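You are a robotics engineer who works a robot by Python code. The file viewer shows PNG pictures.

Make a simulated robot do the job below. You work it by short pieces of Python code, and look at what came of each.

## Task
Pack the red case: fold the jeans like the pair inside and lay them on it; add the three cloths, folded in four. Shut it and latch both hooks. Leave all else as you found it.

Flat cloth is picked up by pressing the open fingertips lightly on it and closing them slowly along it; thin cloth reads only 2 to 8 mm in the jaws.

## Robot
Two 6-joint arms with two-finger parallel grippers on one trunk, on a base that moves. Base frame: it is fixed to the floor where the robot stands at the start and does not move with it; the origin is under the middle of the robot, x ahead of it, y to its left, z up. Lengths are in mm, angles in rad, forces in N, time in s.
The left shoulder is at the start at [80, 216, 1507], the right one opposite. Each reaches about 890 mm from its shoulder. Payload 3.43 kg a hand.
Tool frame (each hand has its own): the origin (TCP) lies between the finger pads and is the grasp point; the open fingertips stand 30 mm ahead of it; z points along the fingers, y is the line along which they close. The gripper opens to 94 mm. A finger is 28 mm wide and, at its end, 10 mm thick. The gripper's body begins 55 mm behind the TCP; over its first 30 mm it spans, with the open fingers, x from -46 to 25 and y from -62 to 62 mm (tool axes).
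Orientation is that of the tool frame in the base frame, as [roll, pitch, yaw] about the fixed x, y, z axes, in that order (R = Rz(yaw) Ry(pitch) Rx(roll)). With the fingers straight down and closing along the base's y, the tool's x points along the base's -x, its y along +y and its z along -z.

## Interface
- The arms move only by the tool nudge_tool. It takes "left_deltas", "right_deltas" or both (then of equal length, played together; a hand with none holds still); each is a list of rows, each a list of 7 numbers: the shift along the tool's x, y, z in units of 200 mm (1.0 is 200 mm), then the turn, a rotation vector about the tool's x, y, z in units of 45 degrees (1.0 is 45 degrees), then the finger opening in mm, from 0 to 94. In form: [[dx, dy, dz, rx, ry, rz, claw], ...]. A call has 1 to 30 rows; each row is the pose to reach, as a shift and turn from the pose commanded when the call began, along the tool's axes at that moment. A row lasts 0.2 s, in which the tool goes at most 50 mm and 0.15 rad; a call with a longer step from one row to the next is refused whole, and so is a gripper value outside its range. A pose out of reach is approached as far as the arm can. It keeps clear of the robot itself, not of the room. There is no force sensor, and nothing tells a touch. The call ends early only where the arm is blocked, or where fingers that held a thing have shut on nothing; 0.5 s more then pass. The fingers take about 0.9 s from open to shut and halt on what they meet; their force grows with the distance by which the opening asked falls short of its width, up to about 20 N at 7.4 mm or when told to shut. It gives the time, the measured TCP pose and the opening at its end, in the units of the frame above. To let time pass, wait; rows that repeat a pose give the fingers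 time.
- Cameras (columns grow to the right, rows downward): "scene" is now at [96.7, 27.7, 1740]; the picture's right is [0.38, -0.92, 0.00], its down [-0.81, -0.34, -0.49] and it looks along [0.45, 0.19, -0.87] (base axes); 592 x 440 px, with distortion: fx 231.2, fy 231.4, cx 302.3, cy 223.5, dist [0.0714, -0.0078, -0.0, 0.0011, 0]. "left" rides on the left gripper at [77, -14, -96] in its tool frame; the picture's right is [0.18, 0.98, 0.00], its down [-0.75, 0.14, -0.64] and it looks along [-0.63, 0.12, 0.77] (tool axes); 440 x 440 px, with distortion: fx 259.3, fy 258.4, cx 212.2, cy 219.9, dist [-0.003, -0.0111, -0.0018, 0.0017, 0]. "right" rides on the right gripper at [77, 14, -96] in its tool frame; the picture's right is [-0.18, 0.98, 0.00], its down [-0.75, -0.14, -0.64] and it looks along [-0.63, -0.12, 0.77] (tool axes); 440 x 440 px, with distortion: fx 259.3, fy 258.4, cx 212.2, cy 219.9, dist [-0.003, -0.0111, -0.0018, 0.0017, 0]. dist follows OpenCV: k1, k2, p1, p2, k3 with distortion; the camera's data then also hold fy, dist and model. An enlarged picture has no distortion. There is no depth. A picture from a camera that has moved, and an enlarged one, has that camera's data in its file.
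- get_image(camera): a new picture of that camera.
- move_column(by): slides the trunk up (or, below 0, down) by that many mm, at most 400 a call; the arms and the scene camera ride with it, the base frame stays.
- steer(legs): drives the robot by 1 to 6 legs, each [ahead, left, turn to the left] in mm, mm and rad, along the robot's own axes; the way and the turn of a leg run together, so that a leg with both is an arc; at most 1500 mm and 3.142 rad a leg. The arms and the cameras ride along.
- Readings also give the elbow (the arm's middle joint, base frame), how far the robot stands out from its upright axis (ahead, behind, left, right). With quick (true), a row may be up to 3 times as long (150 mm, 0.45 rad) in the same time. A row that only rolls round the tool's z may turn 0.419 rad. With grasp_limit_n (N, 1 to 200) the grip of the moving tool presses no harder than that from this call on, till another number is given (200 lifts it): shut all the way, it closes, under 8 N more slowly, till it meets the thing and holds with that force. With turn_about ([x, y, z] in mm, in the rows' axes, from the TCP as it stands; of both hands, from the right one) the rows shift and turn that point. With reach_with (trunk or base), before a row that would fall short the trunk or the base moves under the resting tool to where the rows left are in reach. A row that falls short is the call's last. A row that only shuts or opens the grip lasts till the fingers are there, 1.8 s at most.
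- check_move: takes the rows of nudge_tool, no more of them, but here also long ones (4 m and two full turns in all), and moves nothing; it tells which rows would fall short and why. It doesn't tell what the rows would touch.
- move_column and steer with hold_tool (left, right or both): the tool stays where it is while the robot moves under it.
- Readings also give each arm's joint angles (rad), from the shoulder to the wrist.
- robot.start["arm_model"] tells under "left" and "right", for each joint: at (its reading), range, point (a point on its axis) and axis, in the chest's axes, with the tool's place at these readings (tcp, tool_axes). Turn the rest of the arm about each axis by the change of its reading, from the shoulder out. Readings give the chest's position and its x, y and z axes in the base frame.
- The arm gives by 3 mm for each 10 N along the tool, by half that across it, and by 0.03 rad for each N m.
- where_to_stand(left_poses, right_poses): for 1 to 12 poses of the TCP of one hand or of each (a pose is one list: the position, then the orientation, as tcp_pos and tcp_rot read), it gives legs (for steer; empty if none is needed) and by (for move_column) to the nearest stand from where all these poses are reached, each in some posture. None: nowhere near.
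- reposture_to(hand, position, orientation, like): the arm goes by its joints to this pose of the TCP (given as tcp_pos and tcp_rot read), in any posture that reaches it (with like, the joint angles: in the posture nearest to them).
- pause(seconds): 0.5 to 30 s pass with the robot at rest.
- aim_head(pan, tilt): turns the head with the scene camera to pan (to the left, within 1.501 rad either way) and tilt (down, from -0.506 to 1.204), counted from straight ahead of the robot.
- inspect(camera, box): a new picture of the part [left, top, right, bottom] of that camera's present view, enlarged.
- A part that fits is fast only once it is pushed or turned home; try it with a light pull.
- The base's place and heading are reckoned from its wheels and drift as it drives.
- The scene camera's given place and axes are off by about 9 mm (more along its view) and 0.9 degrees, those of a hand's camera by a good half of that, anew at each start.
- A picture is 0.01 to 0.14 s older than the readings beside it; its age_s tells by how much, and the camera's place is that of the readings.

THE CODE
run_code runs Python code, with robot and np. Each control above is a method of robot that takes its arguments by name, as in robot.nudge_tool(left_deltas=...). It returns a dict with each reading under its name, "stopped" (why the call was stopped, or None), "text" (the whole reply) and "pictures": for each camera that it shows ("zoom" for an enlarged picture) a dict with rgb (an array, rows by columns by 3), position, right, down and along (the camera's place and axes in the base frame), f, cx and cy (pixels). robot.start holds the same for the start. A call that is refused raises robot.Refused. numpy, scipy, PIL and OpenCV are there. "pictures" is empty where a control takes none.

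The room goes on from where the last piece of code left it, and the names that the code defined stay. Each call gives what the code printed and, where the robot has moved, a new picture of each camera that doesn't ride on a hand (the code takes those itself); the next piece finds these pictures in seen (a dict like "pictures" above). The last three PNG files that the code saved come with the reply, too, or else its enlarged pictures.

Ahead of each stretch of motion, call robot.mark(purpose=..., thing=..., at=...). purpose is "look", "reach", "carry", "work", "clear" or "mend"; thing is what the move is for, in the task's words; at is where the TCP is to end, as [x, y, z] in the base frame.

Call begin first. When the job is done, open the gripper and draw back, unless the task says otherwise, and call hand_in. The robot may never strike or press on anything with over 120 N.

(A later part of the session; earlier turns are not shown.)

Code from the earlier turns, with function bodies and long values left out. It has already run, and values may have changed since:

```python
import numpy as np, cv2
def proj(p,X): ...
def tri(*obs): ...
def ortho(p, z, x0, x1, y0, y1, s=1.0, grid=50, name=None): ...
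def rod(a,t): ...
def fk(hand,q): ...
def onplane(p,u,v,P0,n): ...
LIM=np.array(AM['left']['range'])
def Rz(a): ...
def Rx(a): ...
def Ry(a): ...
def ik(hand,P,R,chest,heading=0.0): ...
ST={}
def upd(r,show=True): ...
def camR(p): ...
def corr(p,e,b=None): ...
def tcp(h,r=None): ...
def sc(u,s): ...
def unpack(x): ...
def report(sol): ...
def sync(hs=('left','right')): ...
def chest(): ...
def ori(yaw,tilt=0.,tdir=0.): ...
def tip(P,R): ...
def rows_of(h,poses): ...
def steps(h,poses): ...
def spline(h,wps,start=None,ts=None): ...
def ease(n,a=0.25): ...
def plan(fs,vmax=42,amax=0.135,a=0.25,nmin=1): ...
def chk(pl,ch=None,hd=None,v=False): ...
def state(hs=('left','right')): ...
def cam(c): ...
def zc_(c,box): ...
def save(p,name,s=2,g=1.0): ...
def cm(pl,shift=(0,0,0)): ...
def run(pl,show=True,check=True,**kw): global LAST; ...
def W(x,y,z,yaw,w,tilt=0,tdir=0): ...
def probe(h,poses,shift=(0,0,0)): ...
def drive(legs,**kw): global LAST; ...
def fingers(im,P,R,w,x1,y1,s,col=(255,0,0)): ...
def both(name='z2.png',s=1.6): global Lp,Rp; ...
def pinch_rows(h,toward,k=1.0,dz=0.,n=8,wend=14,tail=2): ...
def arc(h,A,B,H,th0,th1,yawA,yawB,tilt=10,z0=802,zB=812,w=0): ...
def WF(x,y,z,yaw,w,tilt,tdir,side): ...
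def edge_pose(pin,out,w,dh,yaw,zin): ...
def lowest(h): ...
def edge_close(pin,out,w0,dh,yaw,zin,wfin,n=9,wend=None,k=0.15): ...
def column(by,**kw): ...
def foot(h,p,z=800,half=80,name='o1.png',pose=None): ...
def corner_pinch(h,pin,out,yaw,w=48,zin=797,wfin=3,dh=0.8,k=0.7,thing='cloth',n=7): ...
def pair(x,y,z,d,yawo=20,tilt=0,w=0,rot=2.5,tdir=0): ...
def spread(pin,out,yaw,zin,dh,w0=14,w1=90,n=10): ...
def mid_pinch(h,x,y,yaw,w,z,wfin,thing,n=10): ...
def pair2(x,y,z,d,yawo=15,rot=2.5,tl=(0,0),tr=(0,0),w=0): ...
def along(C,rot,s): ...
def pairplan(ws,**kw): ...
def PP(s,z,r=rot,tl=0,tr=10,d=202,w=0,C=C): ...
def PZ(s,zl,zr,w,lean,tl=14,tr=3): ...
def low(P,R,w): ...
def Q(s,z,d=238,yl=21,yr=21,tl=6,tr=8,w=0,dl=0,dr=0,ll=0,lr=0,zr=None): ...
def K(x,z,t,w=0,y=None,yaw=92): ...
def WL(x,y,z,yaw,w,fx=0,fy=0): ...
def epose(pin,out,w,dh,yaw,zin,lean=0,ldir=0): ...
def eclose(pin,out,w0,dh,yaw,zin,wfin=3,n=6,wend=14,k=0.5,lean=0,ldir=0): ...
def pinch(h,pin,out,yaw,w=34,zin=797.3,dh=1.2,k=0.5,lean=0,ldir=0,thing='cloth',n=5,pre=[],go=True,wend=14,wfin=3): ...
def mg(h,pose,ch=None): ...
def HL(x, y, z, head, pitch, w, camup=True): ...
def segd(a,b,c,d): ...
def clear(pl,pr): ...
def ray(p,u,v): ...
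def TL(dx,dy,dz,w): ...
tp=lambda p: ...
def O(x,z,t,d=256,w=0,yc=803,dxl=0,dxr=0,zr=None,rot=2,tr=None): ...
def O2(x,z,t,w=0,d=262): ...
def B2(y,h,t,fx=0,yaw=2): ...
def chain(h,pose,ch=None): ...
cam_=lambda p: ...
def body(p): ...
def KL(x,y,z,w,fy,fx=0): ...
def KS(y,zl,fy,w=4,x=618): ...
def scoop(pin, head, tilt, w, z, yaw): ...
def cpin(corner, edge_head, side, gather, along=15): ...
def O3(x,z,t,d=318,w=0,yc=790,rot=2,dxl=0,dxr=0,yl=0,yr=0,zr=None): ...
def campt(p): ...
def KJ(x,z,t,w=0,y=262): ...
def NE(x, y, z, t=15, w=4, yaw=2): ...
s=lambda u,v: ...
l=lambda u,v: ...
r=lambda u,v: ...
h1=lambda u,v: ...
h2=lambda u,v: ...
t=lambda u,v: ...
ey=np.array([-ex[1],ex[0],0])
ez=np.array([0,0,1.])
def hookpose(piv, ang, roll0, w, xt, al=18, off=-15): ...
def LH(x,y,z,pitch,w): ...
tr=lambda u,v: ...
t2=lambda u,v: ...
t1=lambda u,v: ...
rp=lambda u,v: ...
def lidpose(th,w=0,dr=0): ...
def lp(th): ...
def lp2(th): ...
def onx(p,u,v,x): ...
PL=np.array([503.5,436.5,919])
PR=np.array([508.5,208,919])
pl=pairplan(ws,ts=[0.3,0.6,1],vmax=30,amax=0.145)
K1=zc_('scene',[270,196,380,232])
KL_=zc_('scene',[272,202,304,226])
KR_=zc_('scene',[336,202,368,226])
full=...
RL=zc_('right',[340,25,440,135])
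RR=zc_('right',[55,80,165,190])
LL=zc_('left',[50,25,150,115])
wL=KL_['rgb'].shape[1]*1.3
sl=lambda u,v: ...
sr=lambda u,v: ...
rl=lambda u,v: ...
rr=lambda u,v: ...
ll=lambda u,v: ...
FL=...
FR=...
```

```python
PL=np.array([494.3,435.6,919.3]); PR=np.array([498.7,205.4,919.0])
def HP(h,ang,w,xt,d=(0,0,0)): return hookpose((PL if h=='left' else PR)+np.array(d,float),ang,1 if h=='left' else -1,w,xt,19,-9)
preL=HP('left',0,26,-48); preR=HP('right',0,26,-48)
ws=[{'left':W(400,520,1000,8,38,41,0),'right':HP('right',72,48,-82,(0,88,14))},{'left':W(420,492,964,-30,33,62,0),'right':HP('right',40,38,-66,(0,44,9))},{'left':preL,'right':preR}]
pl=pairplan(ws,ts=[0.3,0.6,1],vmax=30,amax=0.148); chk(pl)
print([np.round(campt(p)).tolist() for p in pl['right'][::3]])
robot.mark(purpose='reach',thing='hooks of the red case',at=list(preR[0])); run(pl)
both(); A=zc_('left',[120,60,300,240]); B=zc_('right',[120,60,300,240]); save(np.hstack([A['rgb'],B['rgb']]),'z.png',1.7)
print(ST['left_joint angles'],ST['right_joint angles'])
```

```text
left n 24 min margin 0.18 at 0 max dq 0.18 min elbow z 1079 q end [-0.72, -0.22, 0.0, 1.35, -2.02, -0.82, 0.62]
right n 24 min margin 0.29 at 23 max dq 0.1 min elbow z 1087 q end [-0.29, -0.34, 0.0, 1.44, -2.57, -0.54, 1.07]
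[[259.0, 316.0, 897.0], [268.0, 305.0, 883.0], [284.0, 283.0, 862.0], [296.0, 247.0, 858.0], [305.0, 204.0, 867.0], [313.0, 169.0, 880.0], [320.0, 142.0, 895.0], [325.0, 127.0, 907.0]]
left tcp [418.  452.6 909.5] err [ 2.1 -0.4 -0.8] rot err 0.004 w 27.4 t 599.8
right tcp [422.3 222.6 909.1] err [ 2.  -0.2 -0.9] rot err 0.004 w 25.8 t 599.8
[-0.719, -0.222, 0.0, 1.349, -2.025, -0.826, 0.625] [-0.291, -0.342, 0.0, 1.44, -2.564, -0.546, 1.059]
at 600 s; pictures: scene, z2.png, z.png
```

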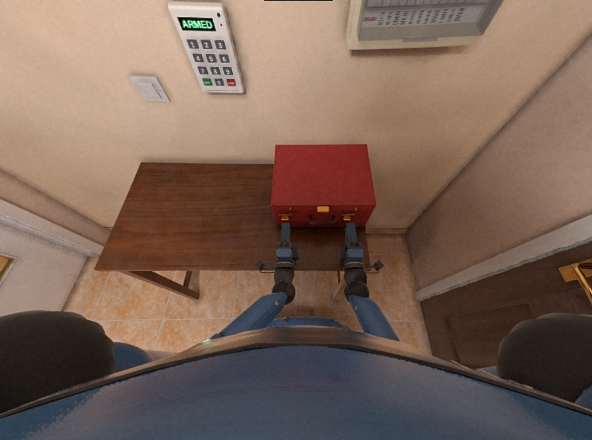

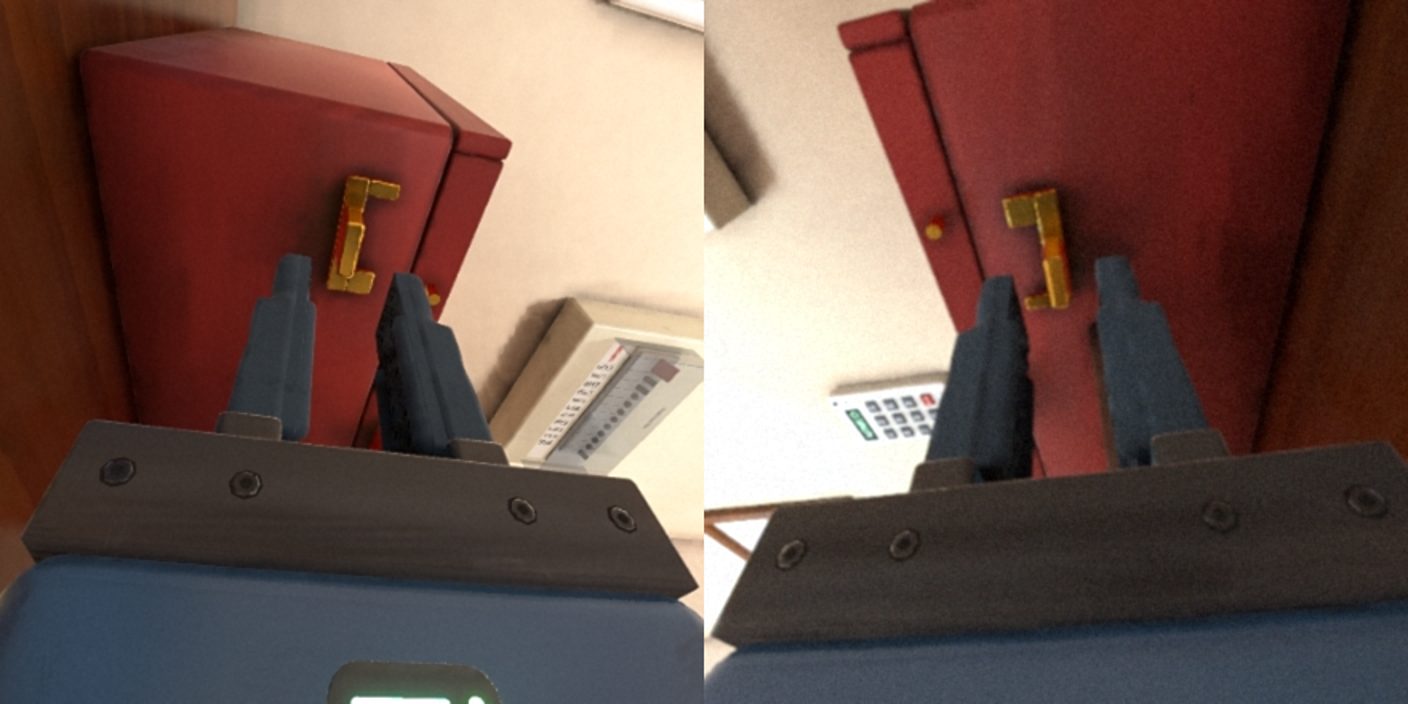

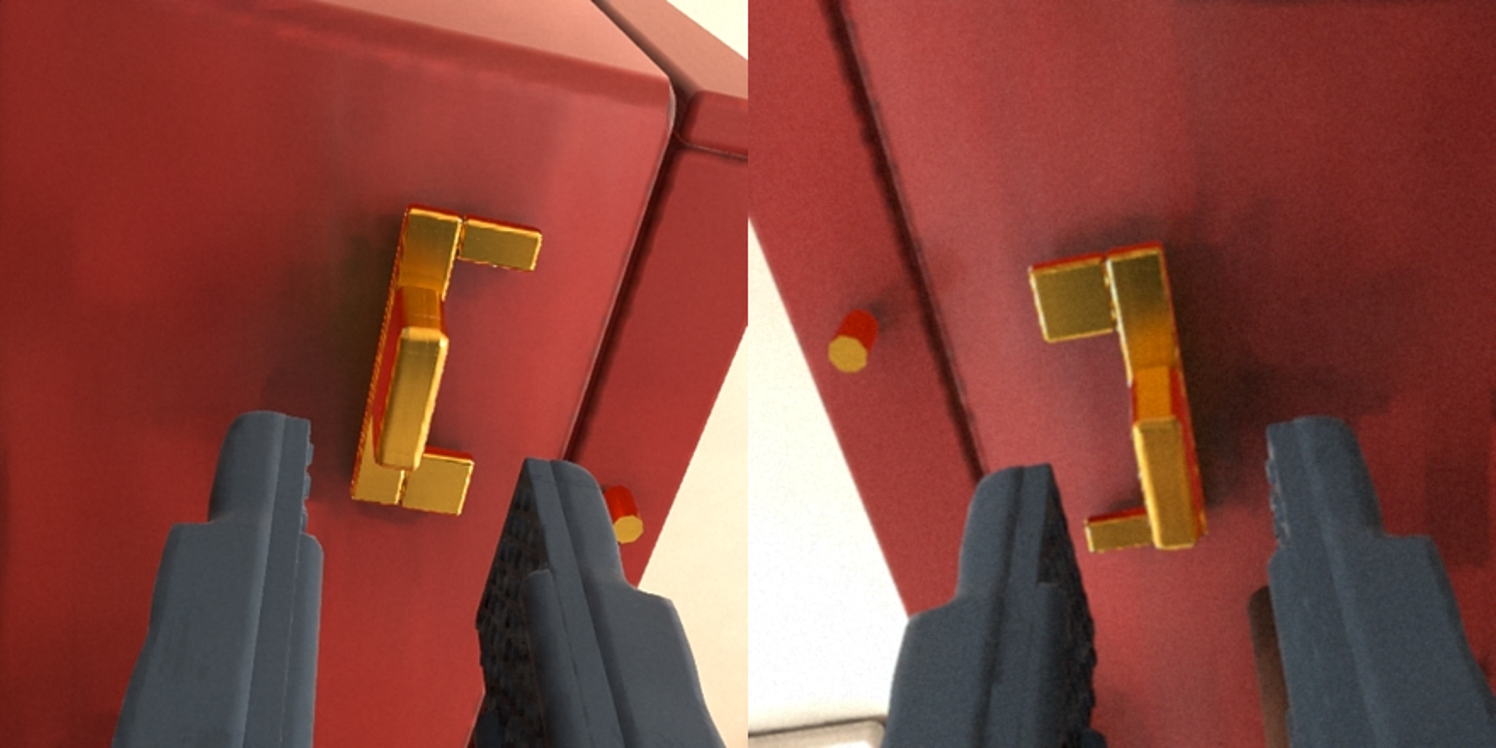

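```python
a_=lambda u,v:(A,u/1.7,v/1.7); b_=lambda u,v:(B,(u-748)/1.7,v/1.7)
print('L pin',tri(a_(628,529),ll(129,358)),tri(a_(628,529),rl(213,650)))
print('L nose',tri(a_(541,233),ll(571,610)),tri(a_(541,233),rl(648,296)))
print('L tab top L',tri(a_(446,335),ll(645,408)),tri(a_(446,335),rl(692,140)))
print('L block top R',tri(a_(461,514),ll(243,224)),tri(a_(461,514),rl(161,378)))
print('R pin',tri(b_(848,354),rr(1037,598)))
print('R block top R',tri(b_(1031,270),rr(930,366)))
print('R tab top R',tri(b_(1135,421),rr(948,245)),'L',tri(b_(1154,548),rr(1131,210)))
full={h:[HP(h,0,26,x) for x in(-35,-20,-8)]+[HP(h,a,0,-8) for a in range(8,101,8)] for h in('left','right')}
chk(full); cm(full)
```

```text
L pin (array([488.5, 437. , 956.5]), [0.3, 0.3]) (array([490.8, 436.1, 957.4]), [0.1, 0.1])
L nose (array([493.3, 482.9, 927.5]), [0.5, 0.5]) (array([495.1, 482.9, 928.1]), [0.1, 0.1])
L tab top L (array([474. , 471.7, 913.9]), [0.4, 0.4]) (array([475.8, 471.4, 914.1]), [0.1, 0.1])
L block top R (array([493.7, 431.8, 927. ]), [0.1, 0.1]) (array([495.8, 430.7, 927.1]), [0.4, 0.4])
R pin (array([488.1, 208.4, 956.6]), [1.0, 1.0])
R block top R (array([494. , 203.1, 926.9]), [0.8, 0.8])
R tab top R (array([474.8, 220.8, 914.3]), [0.8, 0.8]) L (array([473.7, 242.9, 914.9]), [1.1, 1.1])
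left n 15 min margin 0.77 at 2 max dq 0.15 min elbow z 1077 q end [-0.66, -0.17, 0.0, 1.41, -1.97, -0.73, -1.17]
right n 15 min margin 0.2 at 14 max dq 0.16 min elbow z 1081 q end [-0.19, -0.3, 0.0, 1.52, -2.66, -0.4, 2.8]
check: every row is in reach
at 600 s; pictures: scene
```

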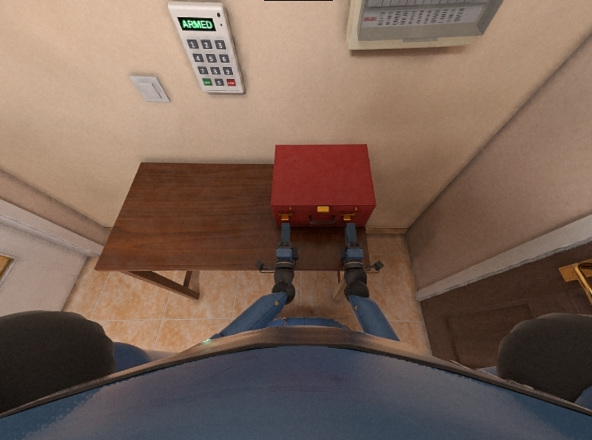

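```python
sync()
PL=np.array([494.3,436.3,919.5]); PR=np.array([495.5,208.0,919.7])
pl={h:[HP(h,0,w,x) for w,x in((25,-41),(23,-28),(21,-16),(20,-9),(20,-7))] for h in('left','right')}
robot.mark(purpose='reach',thing='hooks of the red case',at=list(pl['right'][-1][0])); run(pl,show=False)
run({h:[HP(h,0,0,-7)] for h in('left','right')},grasp_limit_n=9)
A=zc_('left',[130,70,310,250]); B=zc_('right',[130,70,310,250]); save(np.hstack([A['rgb'],B['rgb']]),'z.png',1.7)
save(zc_('scene',[270,196,380,232]),'z2.png',2)
```

```text
left tcp [456.6 455.1 910.5] err [-0.3  0.6  0. ] rot err 0.003 w 8.0 t 602.4
right tcp [458.3 226.3 910.5] err [ 0.2  0.1 -0.2] rot err 0.005 w 8.0 t 602.4
at 602 s; pictures: scene, z.png, z2.png
```

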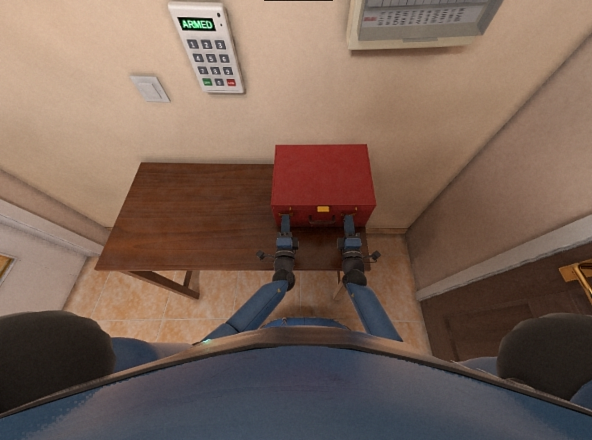

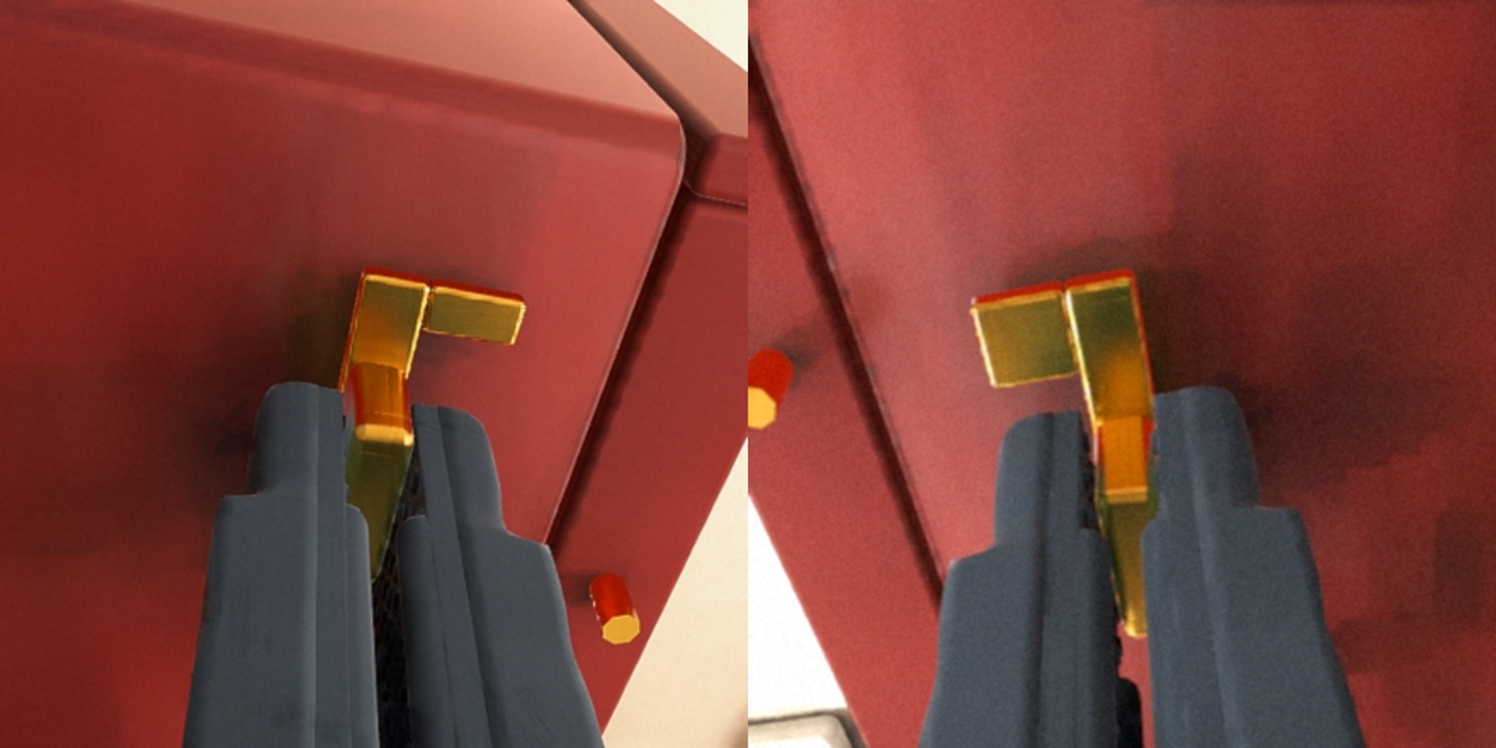

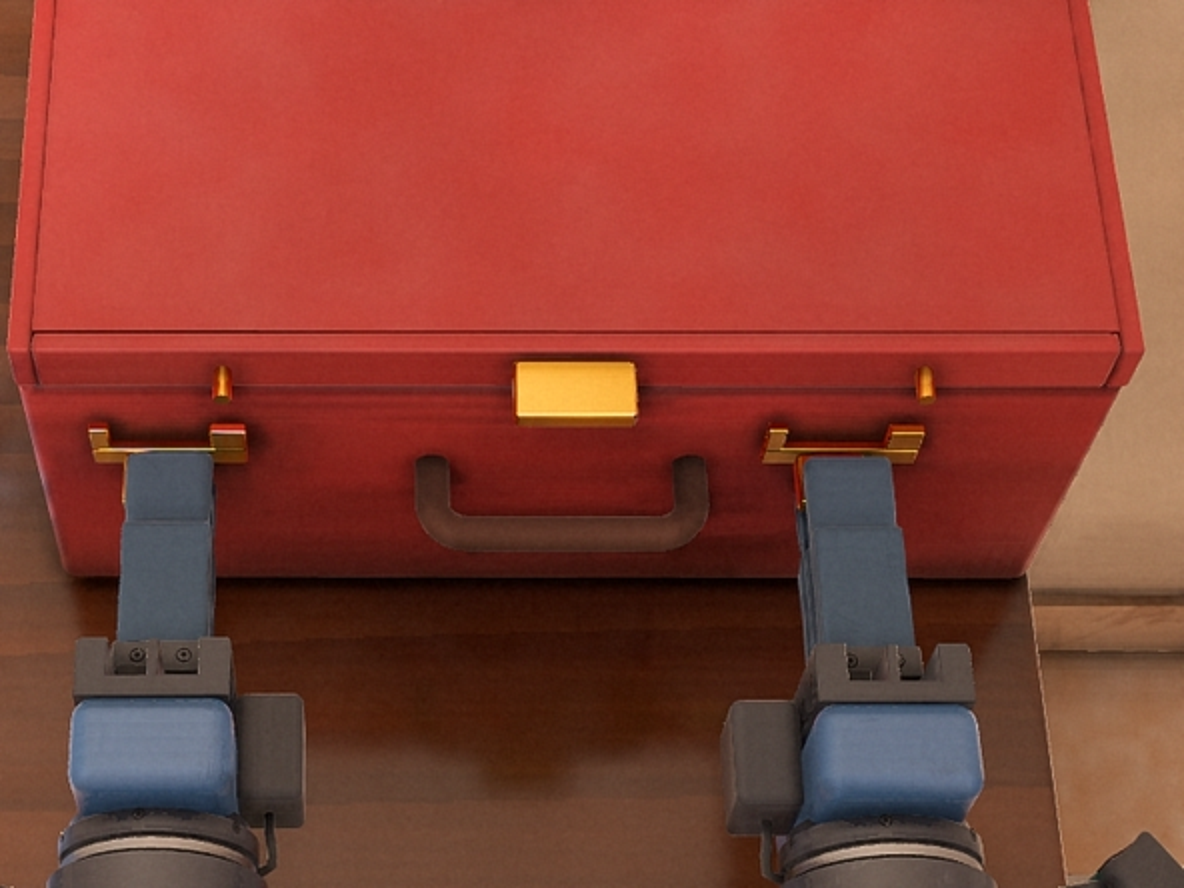

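```python
pl={h:[HP(h,a,0,-7) for a in(3,9,17,25,33,41,49,57,64,70,73)] for h in('left','right')}
robot.mark(purpose='work',thing='hooks of the red case',at=list(HP('right',90,0,-7)[0])); run(pl)
A=zc_('left',[130,70,310,250]); B=zc_('right',[130,70,310,250]); save(np.hstack([A['rgb'],B['rgb']]),'z.png',1.7)
save(zc_('scene',[270,196,380,232]),'z2.png',2)
```

```text
left tcp [456.5 451.  935.8] err [-0.5  1.3  0.8] rot err 0.007 w 8.0 t 605.0
right tcp [458.4 221.9 937. ] err [0.2 0.5 1.8] rot err 0.011 w 8.0 t 605.0
at 605 s; pictures: scene, z.png, z2.png
```

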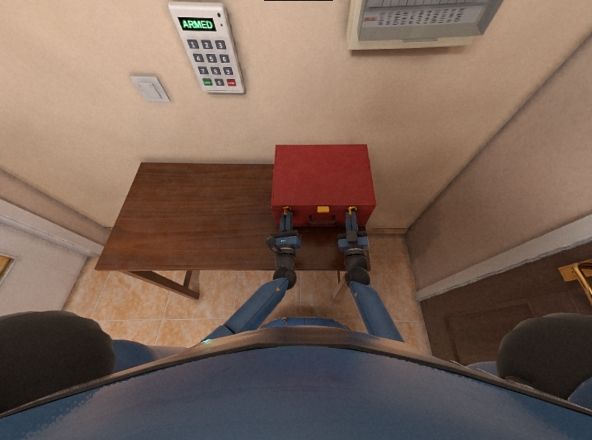

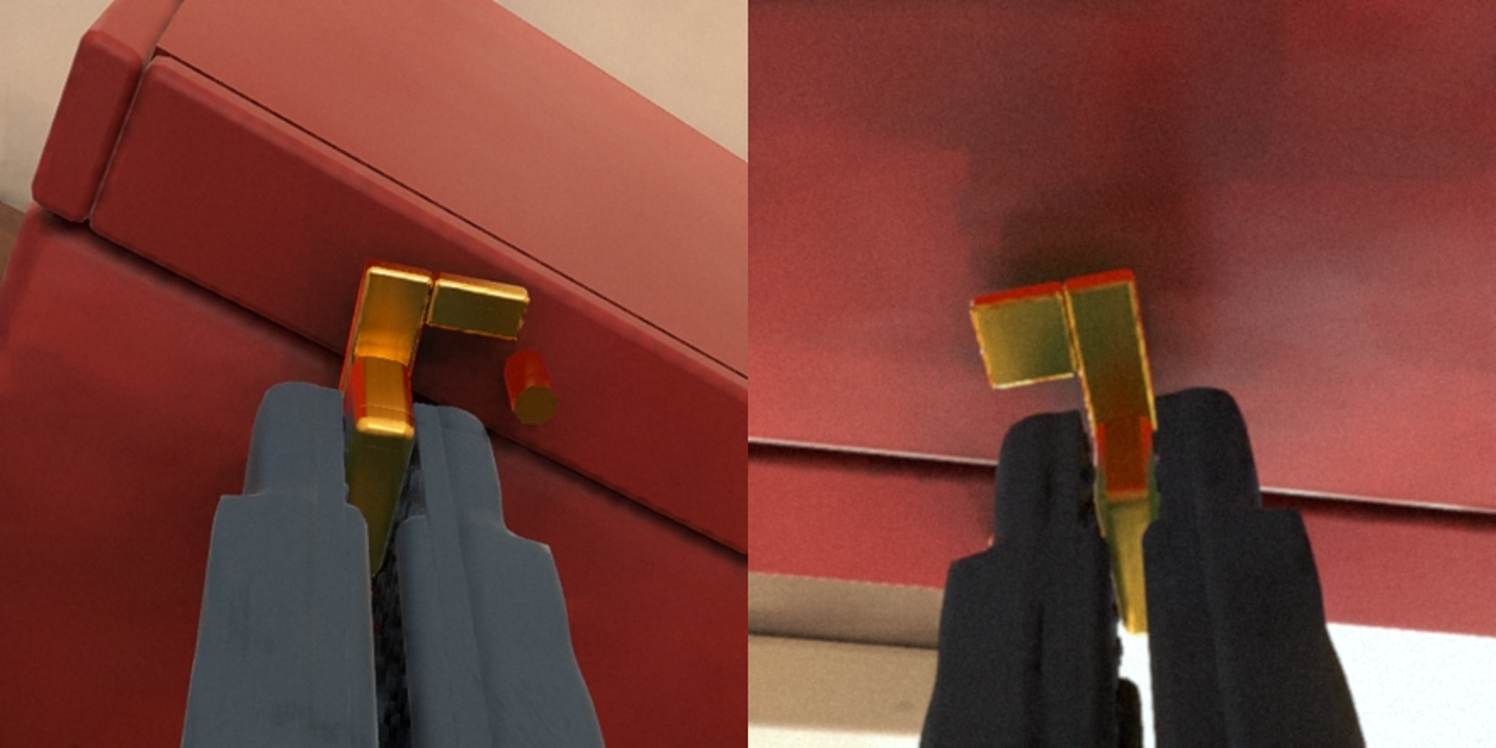

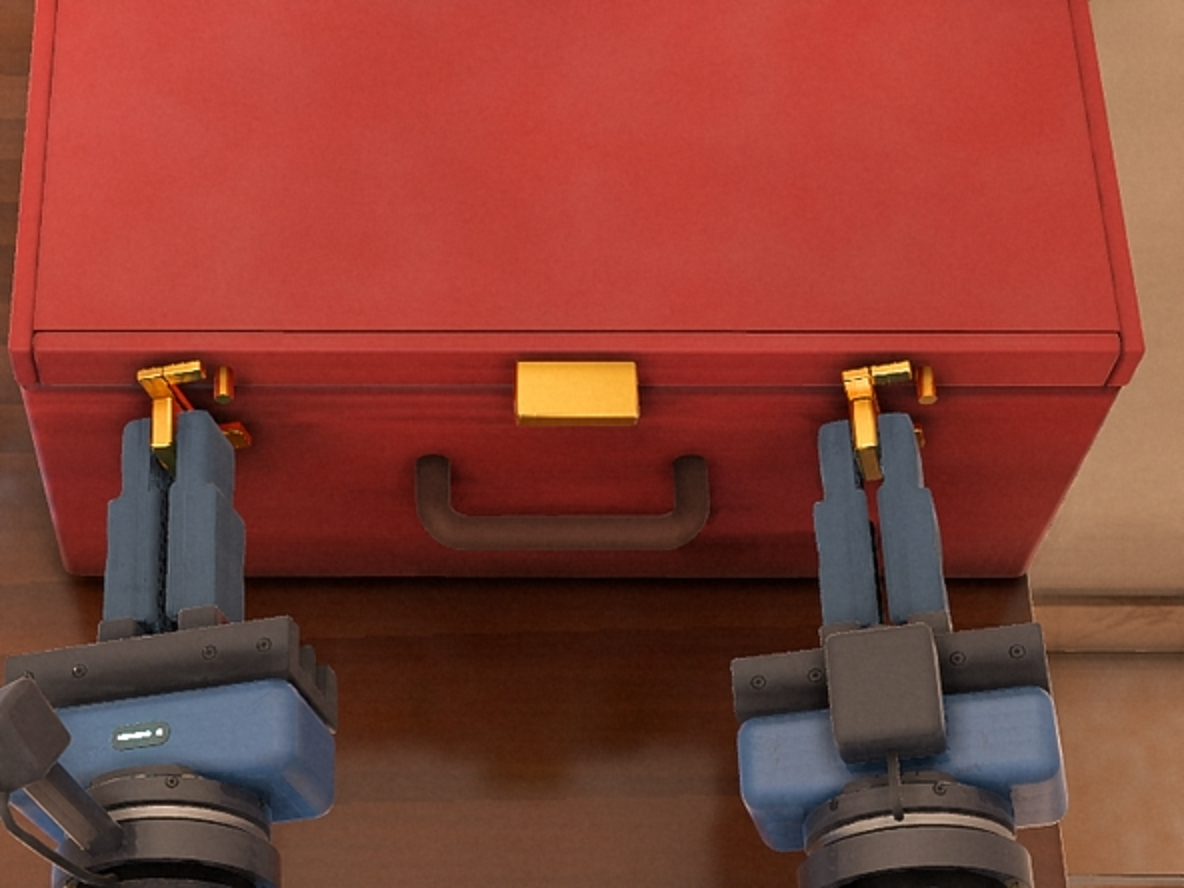

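```python
D={'left':(0,0.6,0.7),'right':(0,0.3,1.5)}
pl={h:[HP(h,a,0,-7,D[h]) for a in(77,83,88,92,94)] for h in('left','right')}
run(pl)
for h in pl:
    P,R=tcp(h); v=R[:,1]*(1 if h=='left' else -1); print(h,'angle',round(np.degrees(np.arctan2(-v@ey,v@ez)),1))
A=zc_('left',[130,70,310,250]); B=zc_('right',[130,70,310,250]); save(np.hstack([A['rgb'],B['rgb']]),'z.png',1.7)
save(zc_('scene',[270,196,380,232]),'z2.png',2)
```

```text
left tcp [456.5 446.3 939.3] err [-0.6  2.5 -0.5] rot err 0.01 w 8.7 t 606.6
right tcp [458.5 216.6 940.8] err [0.2 1.4 0. ] rot err 0.008 w 9.1 t 606.6
left angle 93.4
right angle 93.6
at 607 s; pictures: scene, z.png, z2.png
```

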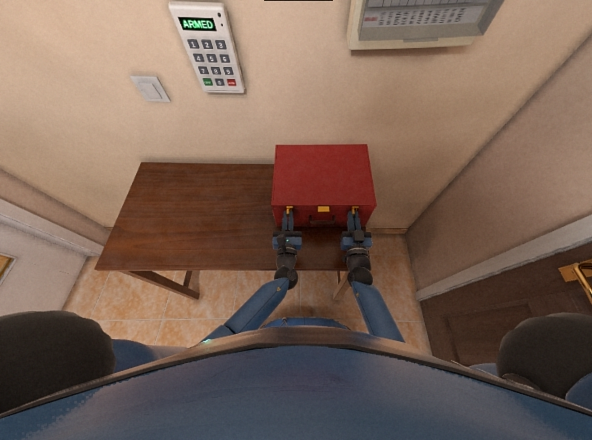

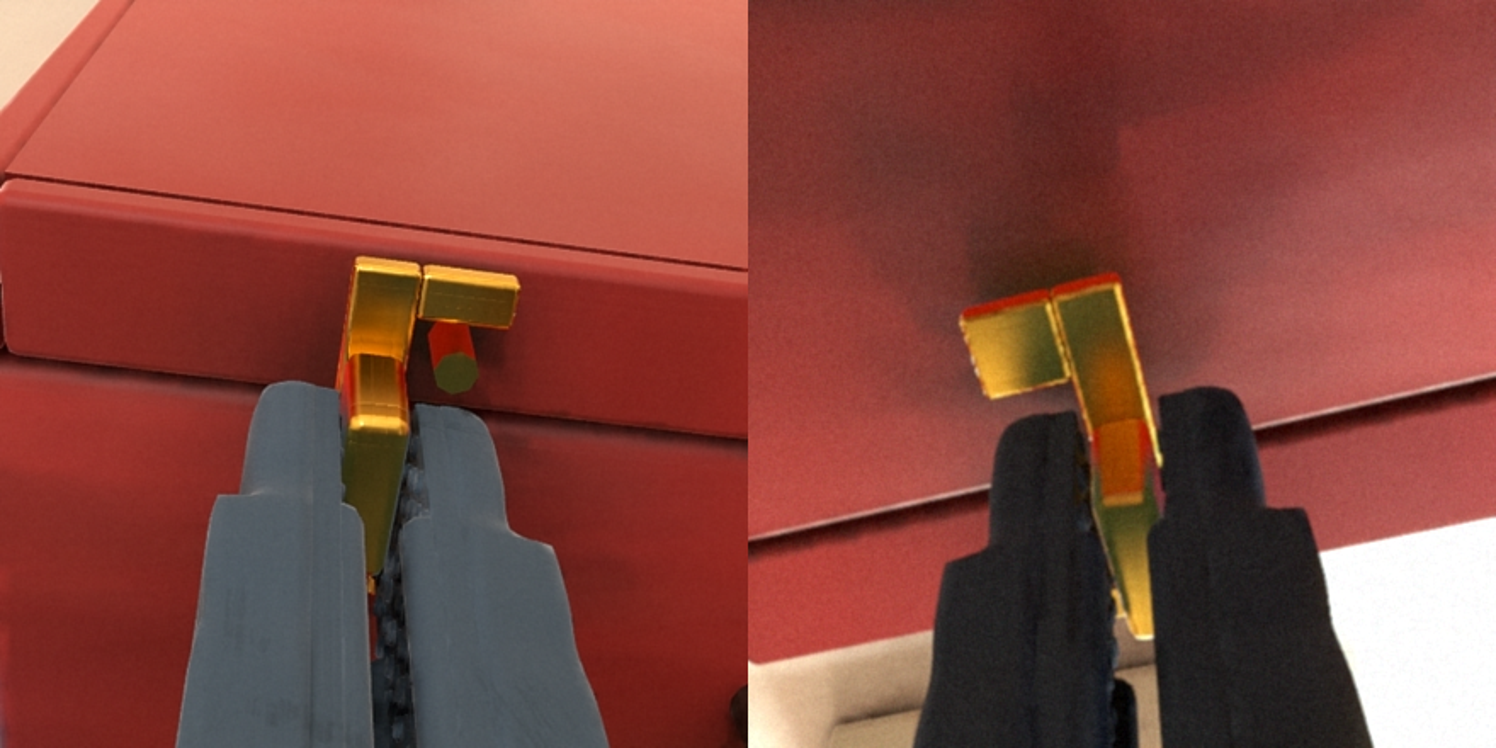

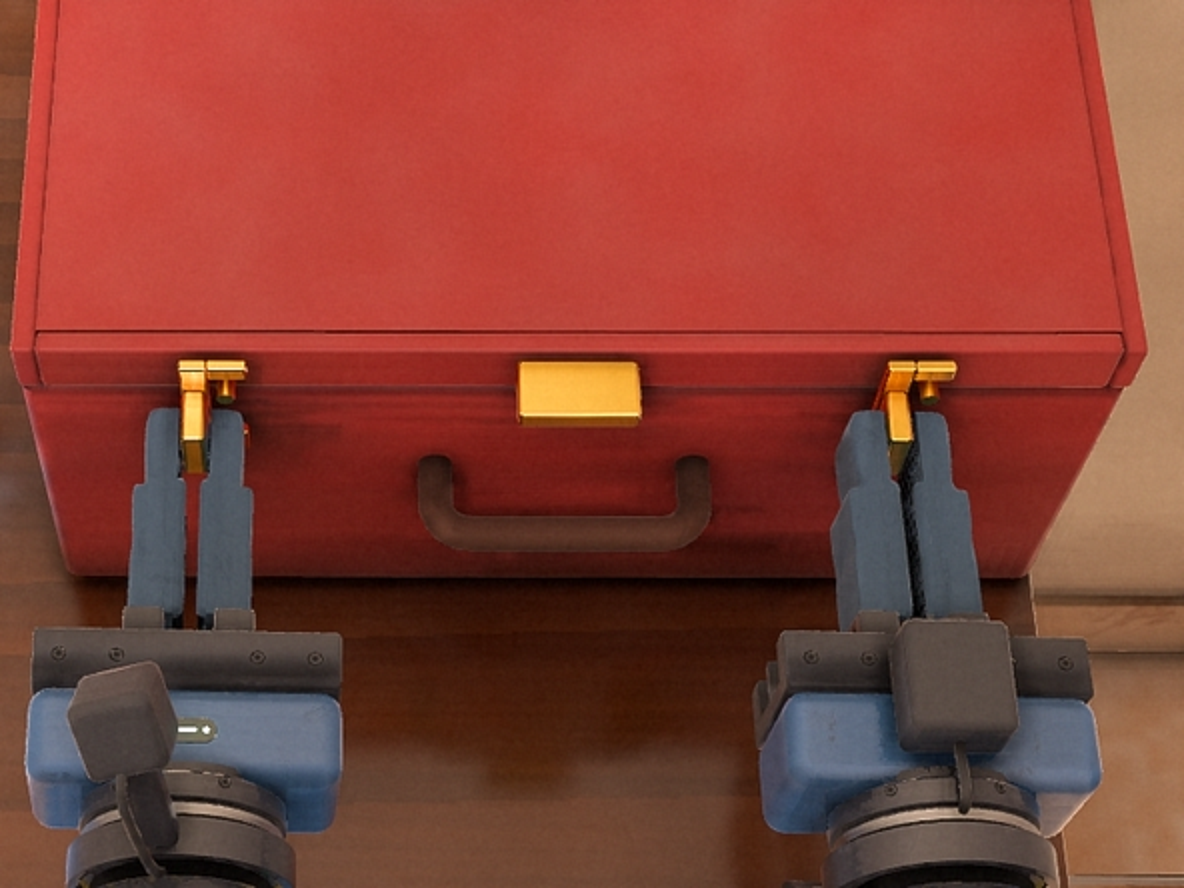

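```python
pl={h:[HP(h,92,20,-7,D[h]),HP(h,91.5,26,-7,D[h])]+[HP(h,91,w,x,D[h]) for w,x in((28,-12),(32,-26),(38,-48),(44,-72),(50,-92),(52,-102))] for h in('left','right')}
chk(pl)
robot.mark(purpose='clear',thing='hooks of the red case',at=list(pl['right'][-1][0])); run(pl,grasp_limit_n=200)
A=zc_('left',[130,40,310,220]); B=zc_('right',[130,110,310,290]); save(np.hstack([A['rgb'],B['rgb']]),'z.png',1.7)
save(zc_('scene',[262,135,388,240]),'z2.png',2); S=cam('scene'); save(S,'s.png',2)
```

```text
left n 8 min margin 0.81 at 7 max dq 0.08 min elbow z 1078 q end [-0.95, -0.34, 0.0, 1.55, -1.82, -1.0, -1.15]
right n 8 min margin 0.24 at 0 max dq 0.06 min elbow z 1084 q end [-0.36, -0.53, 0.0, 1.66, -2.43, -0.56, 2.53]
left tcp [361.7 443.5 939.7] err [-0.4  0.7  0.3] rot err 0.009 w 52.4 t 609.0
right tcp [363.4 213.9 940.2] err [ 0.1 -0.3 -0.2] rot err 0.004 w 52.8 t 609.0
at 609 s; pictures: scene, z.png, z2.png, s.png
```

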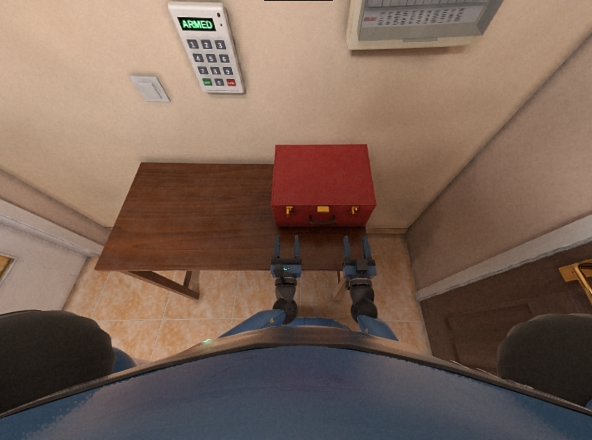

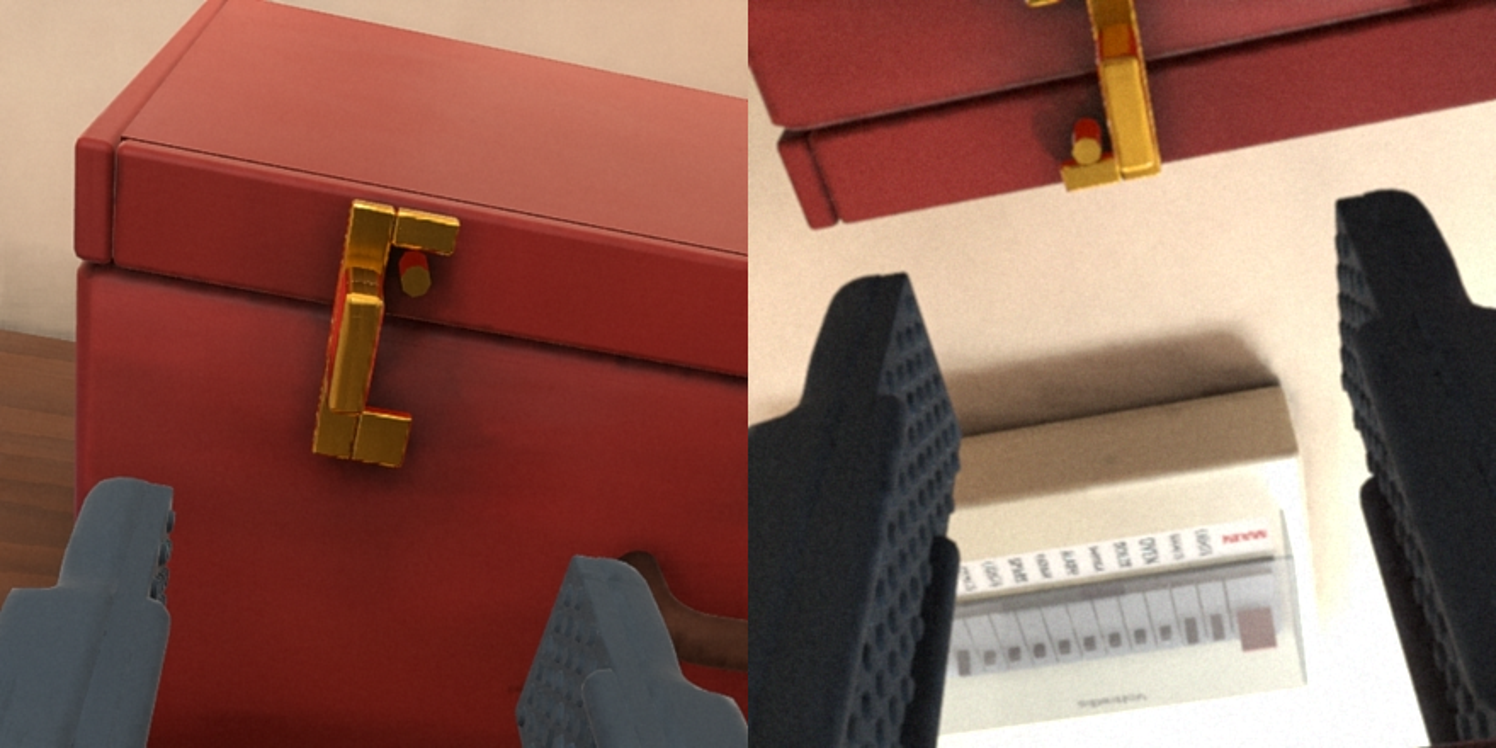

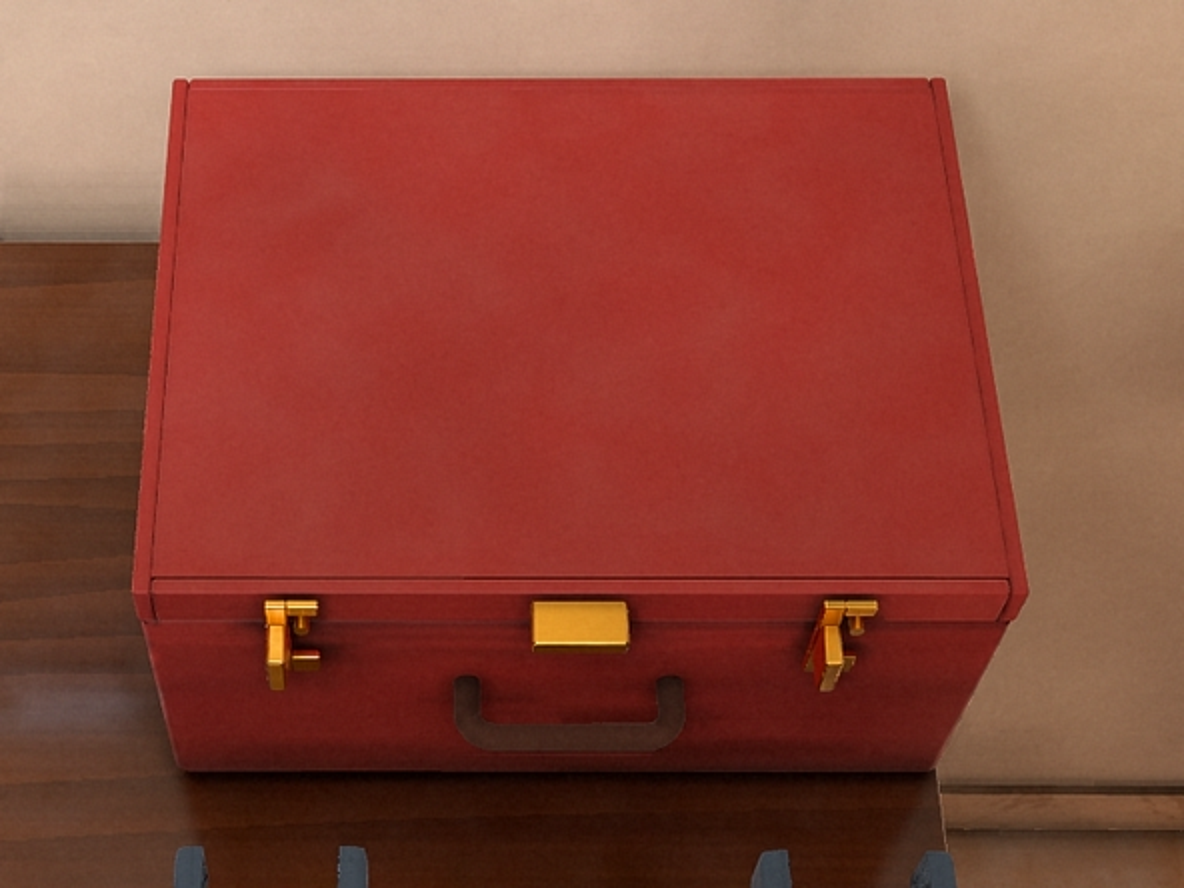

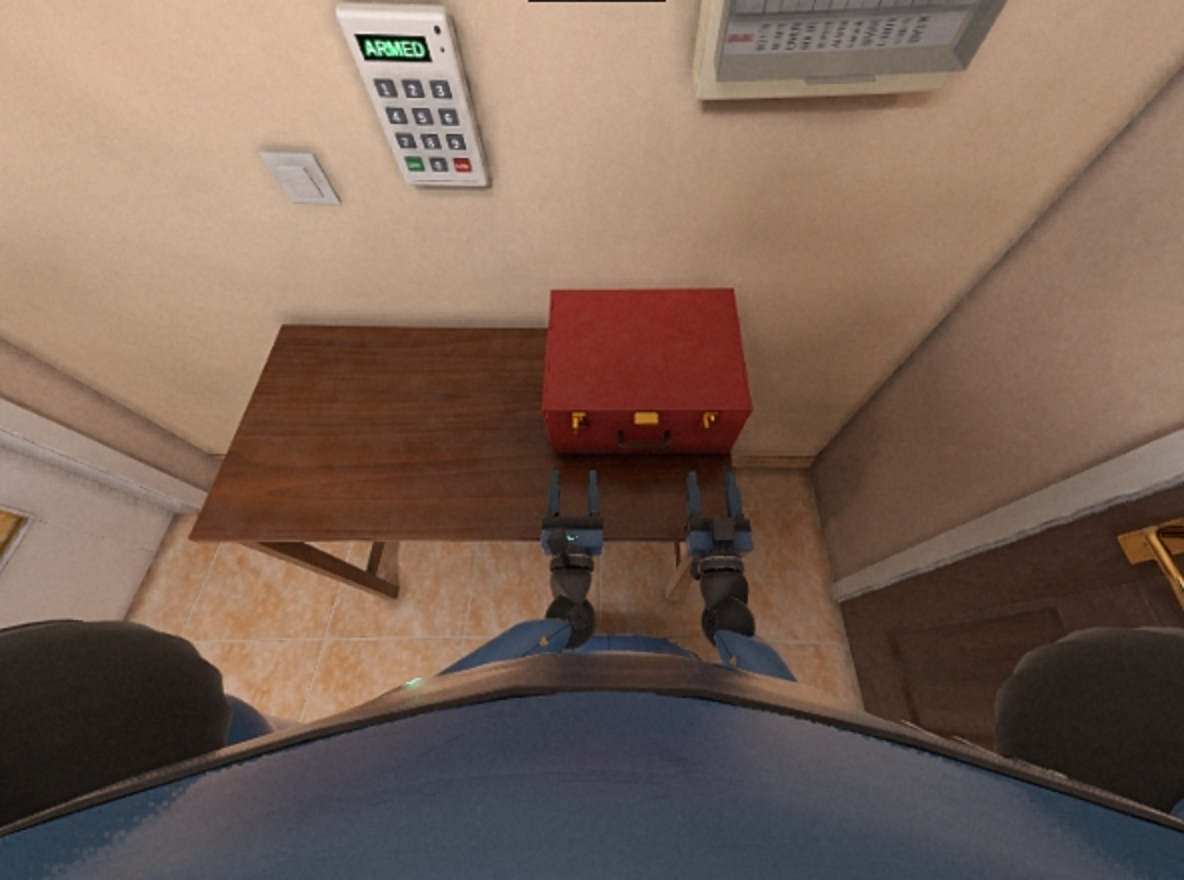

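Request:
hand_in()

```text
Handed in.
```

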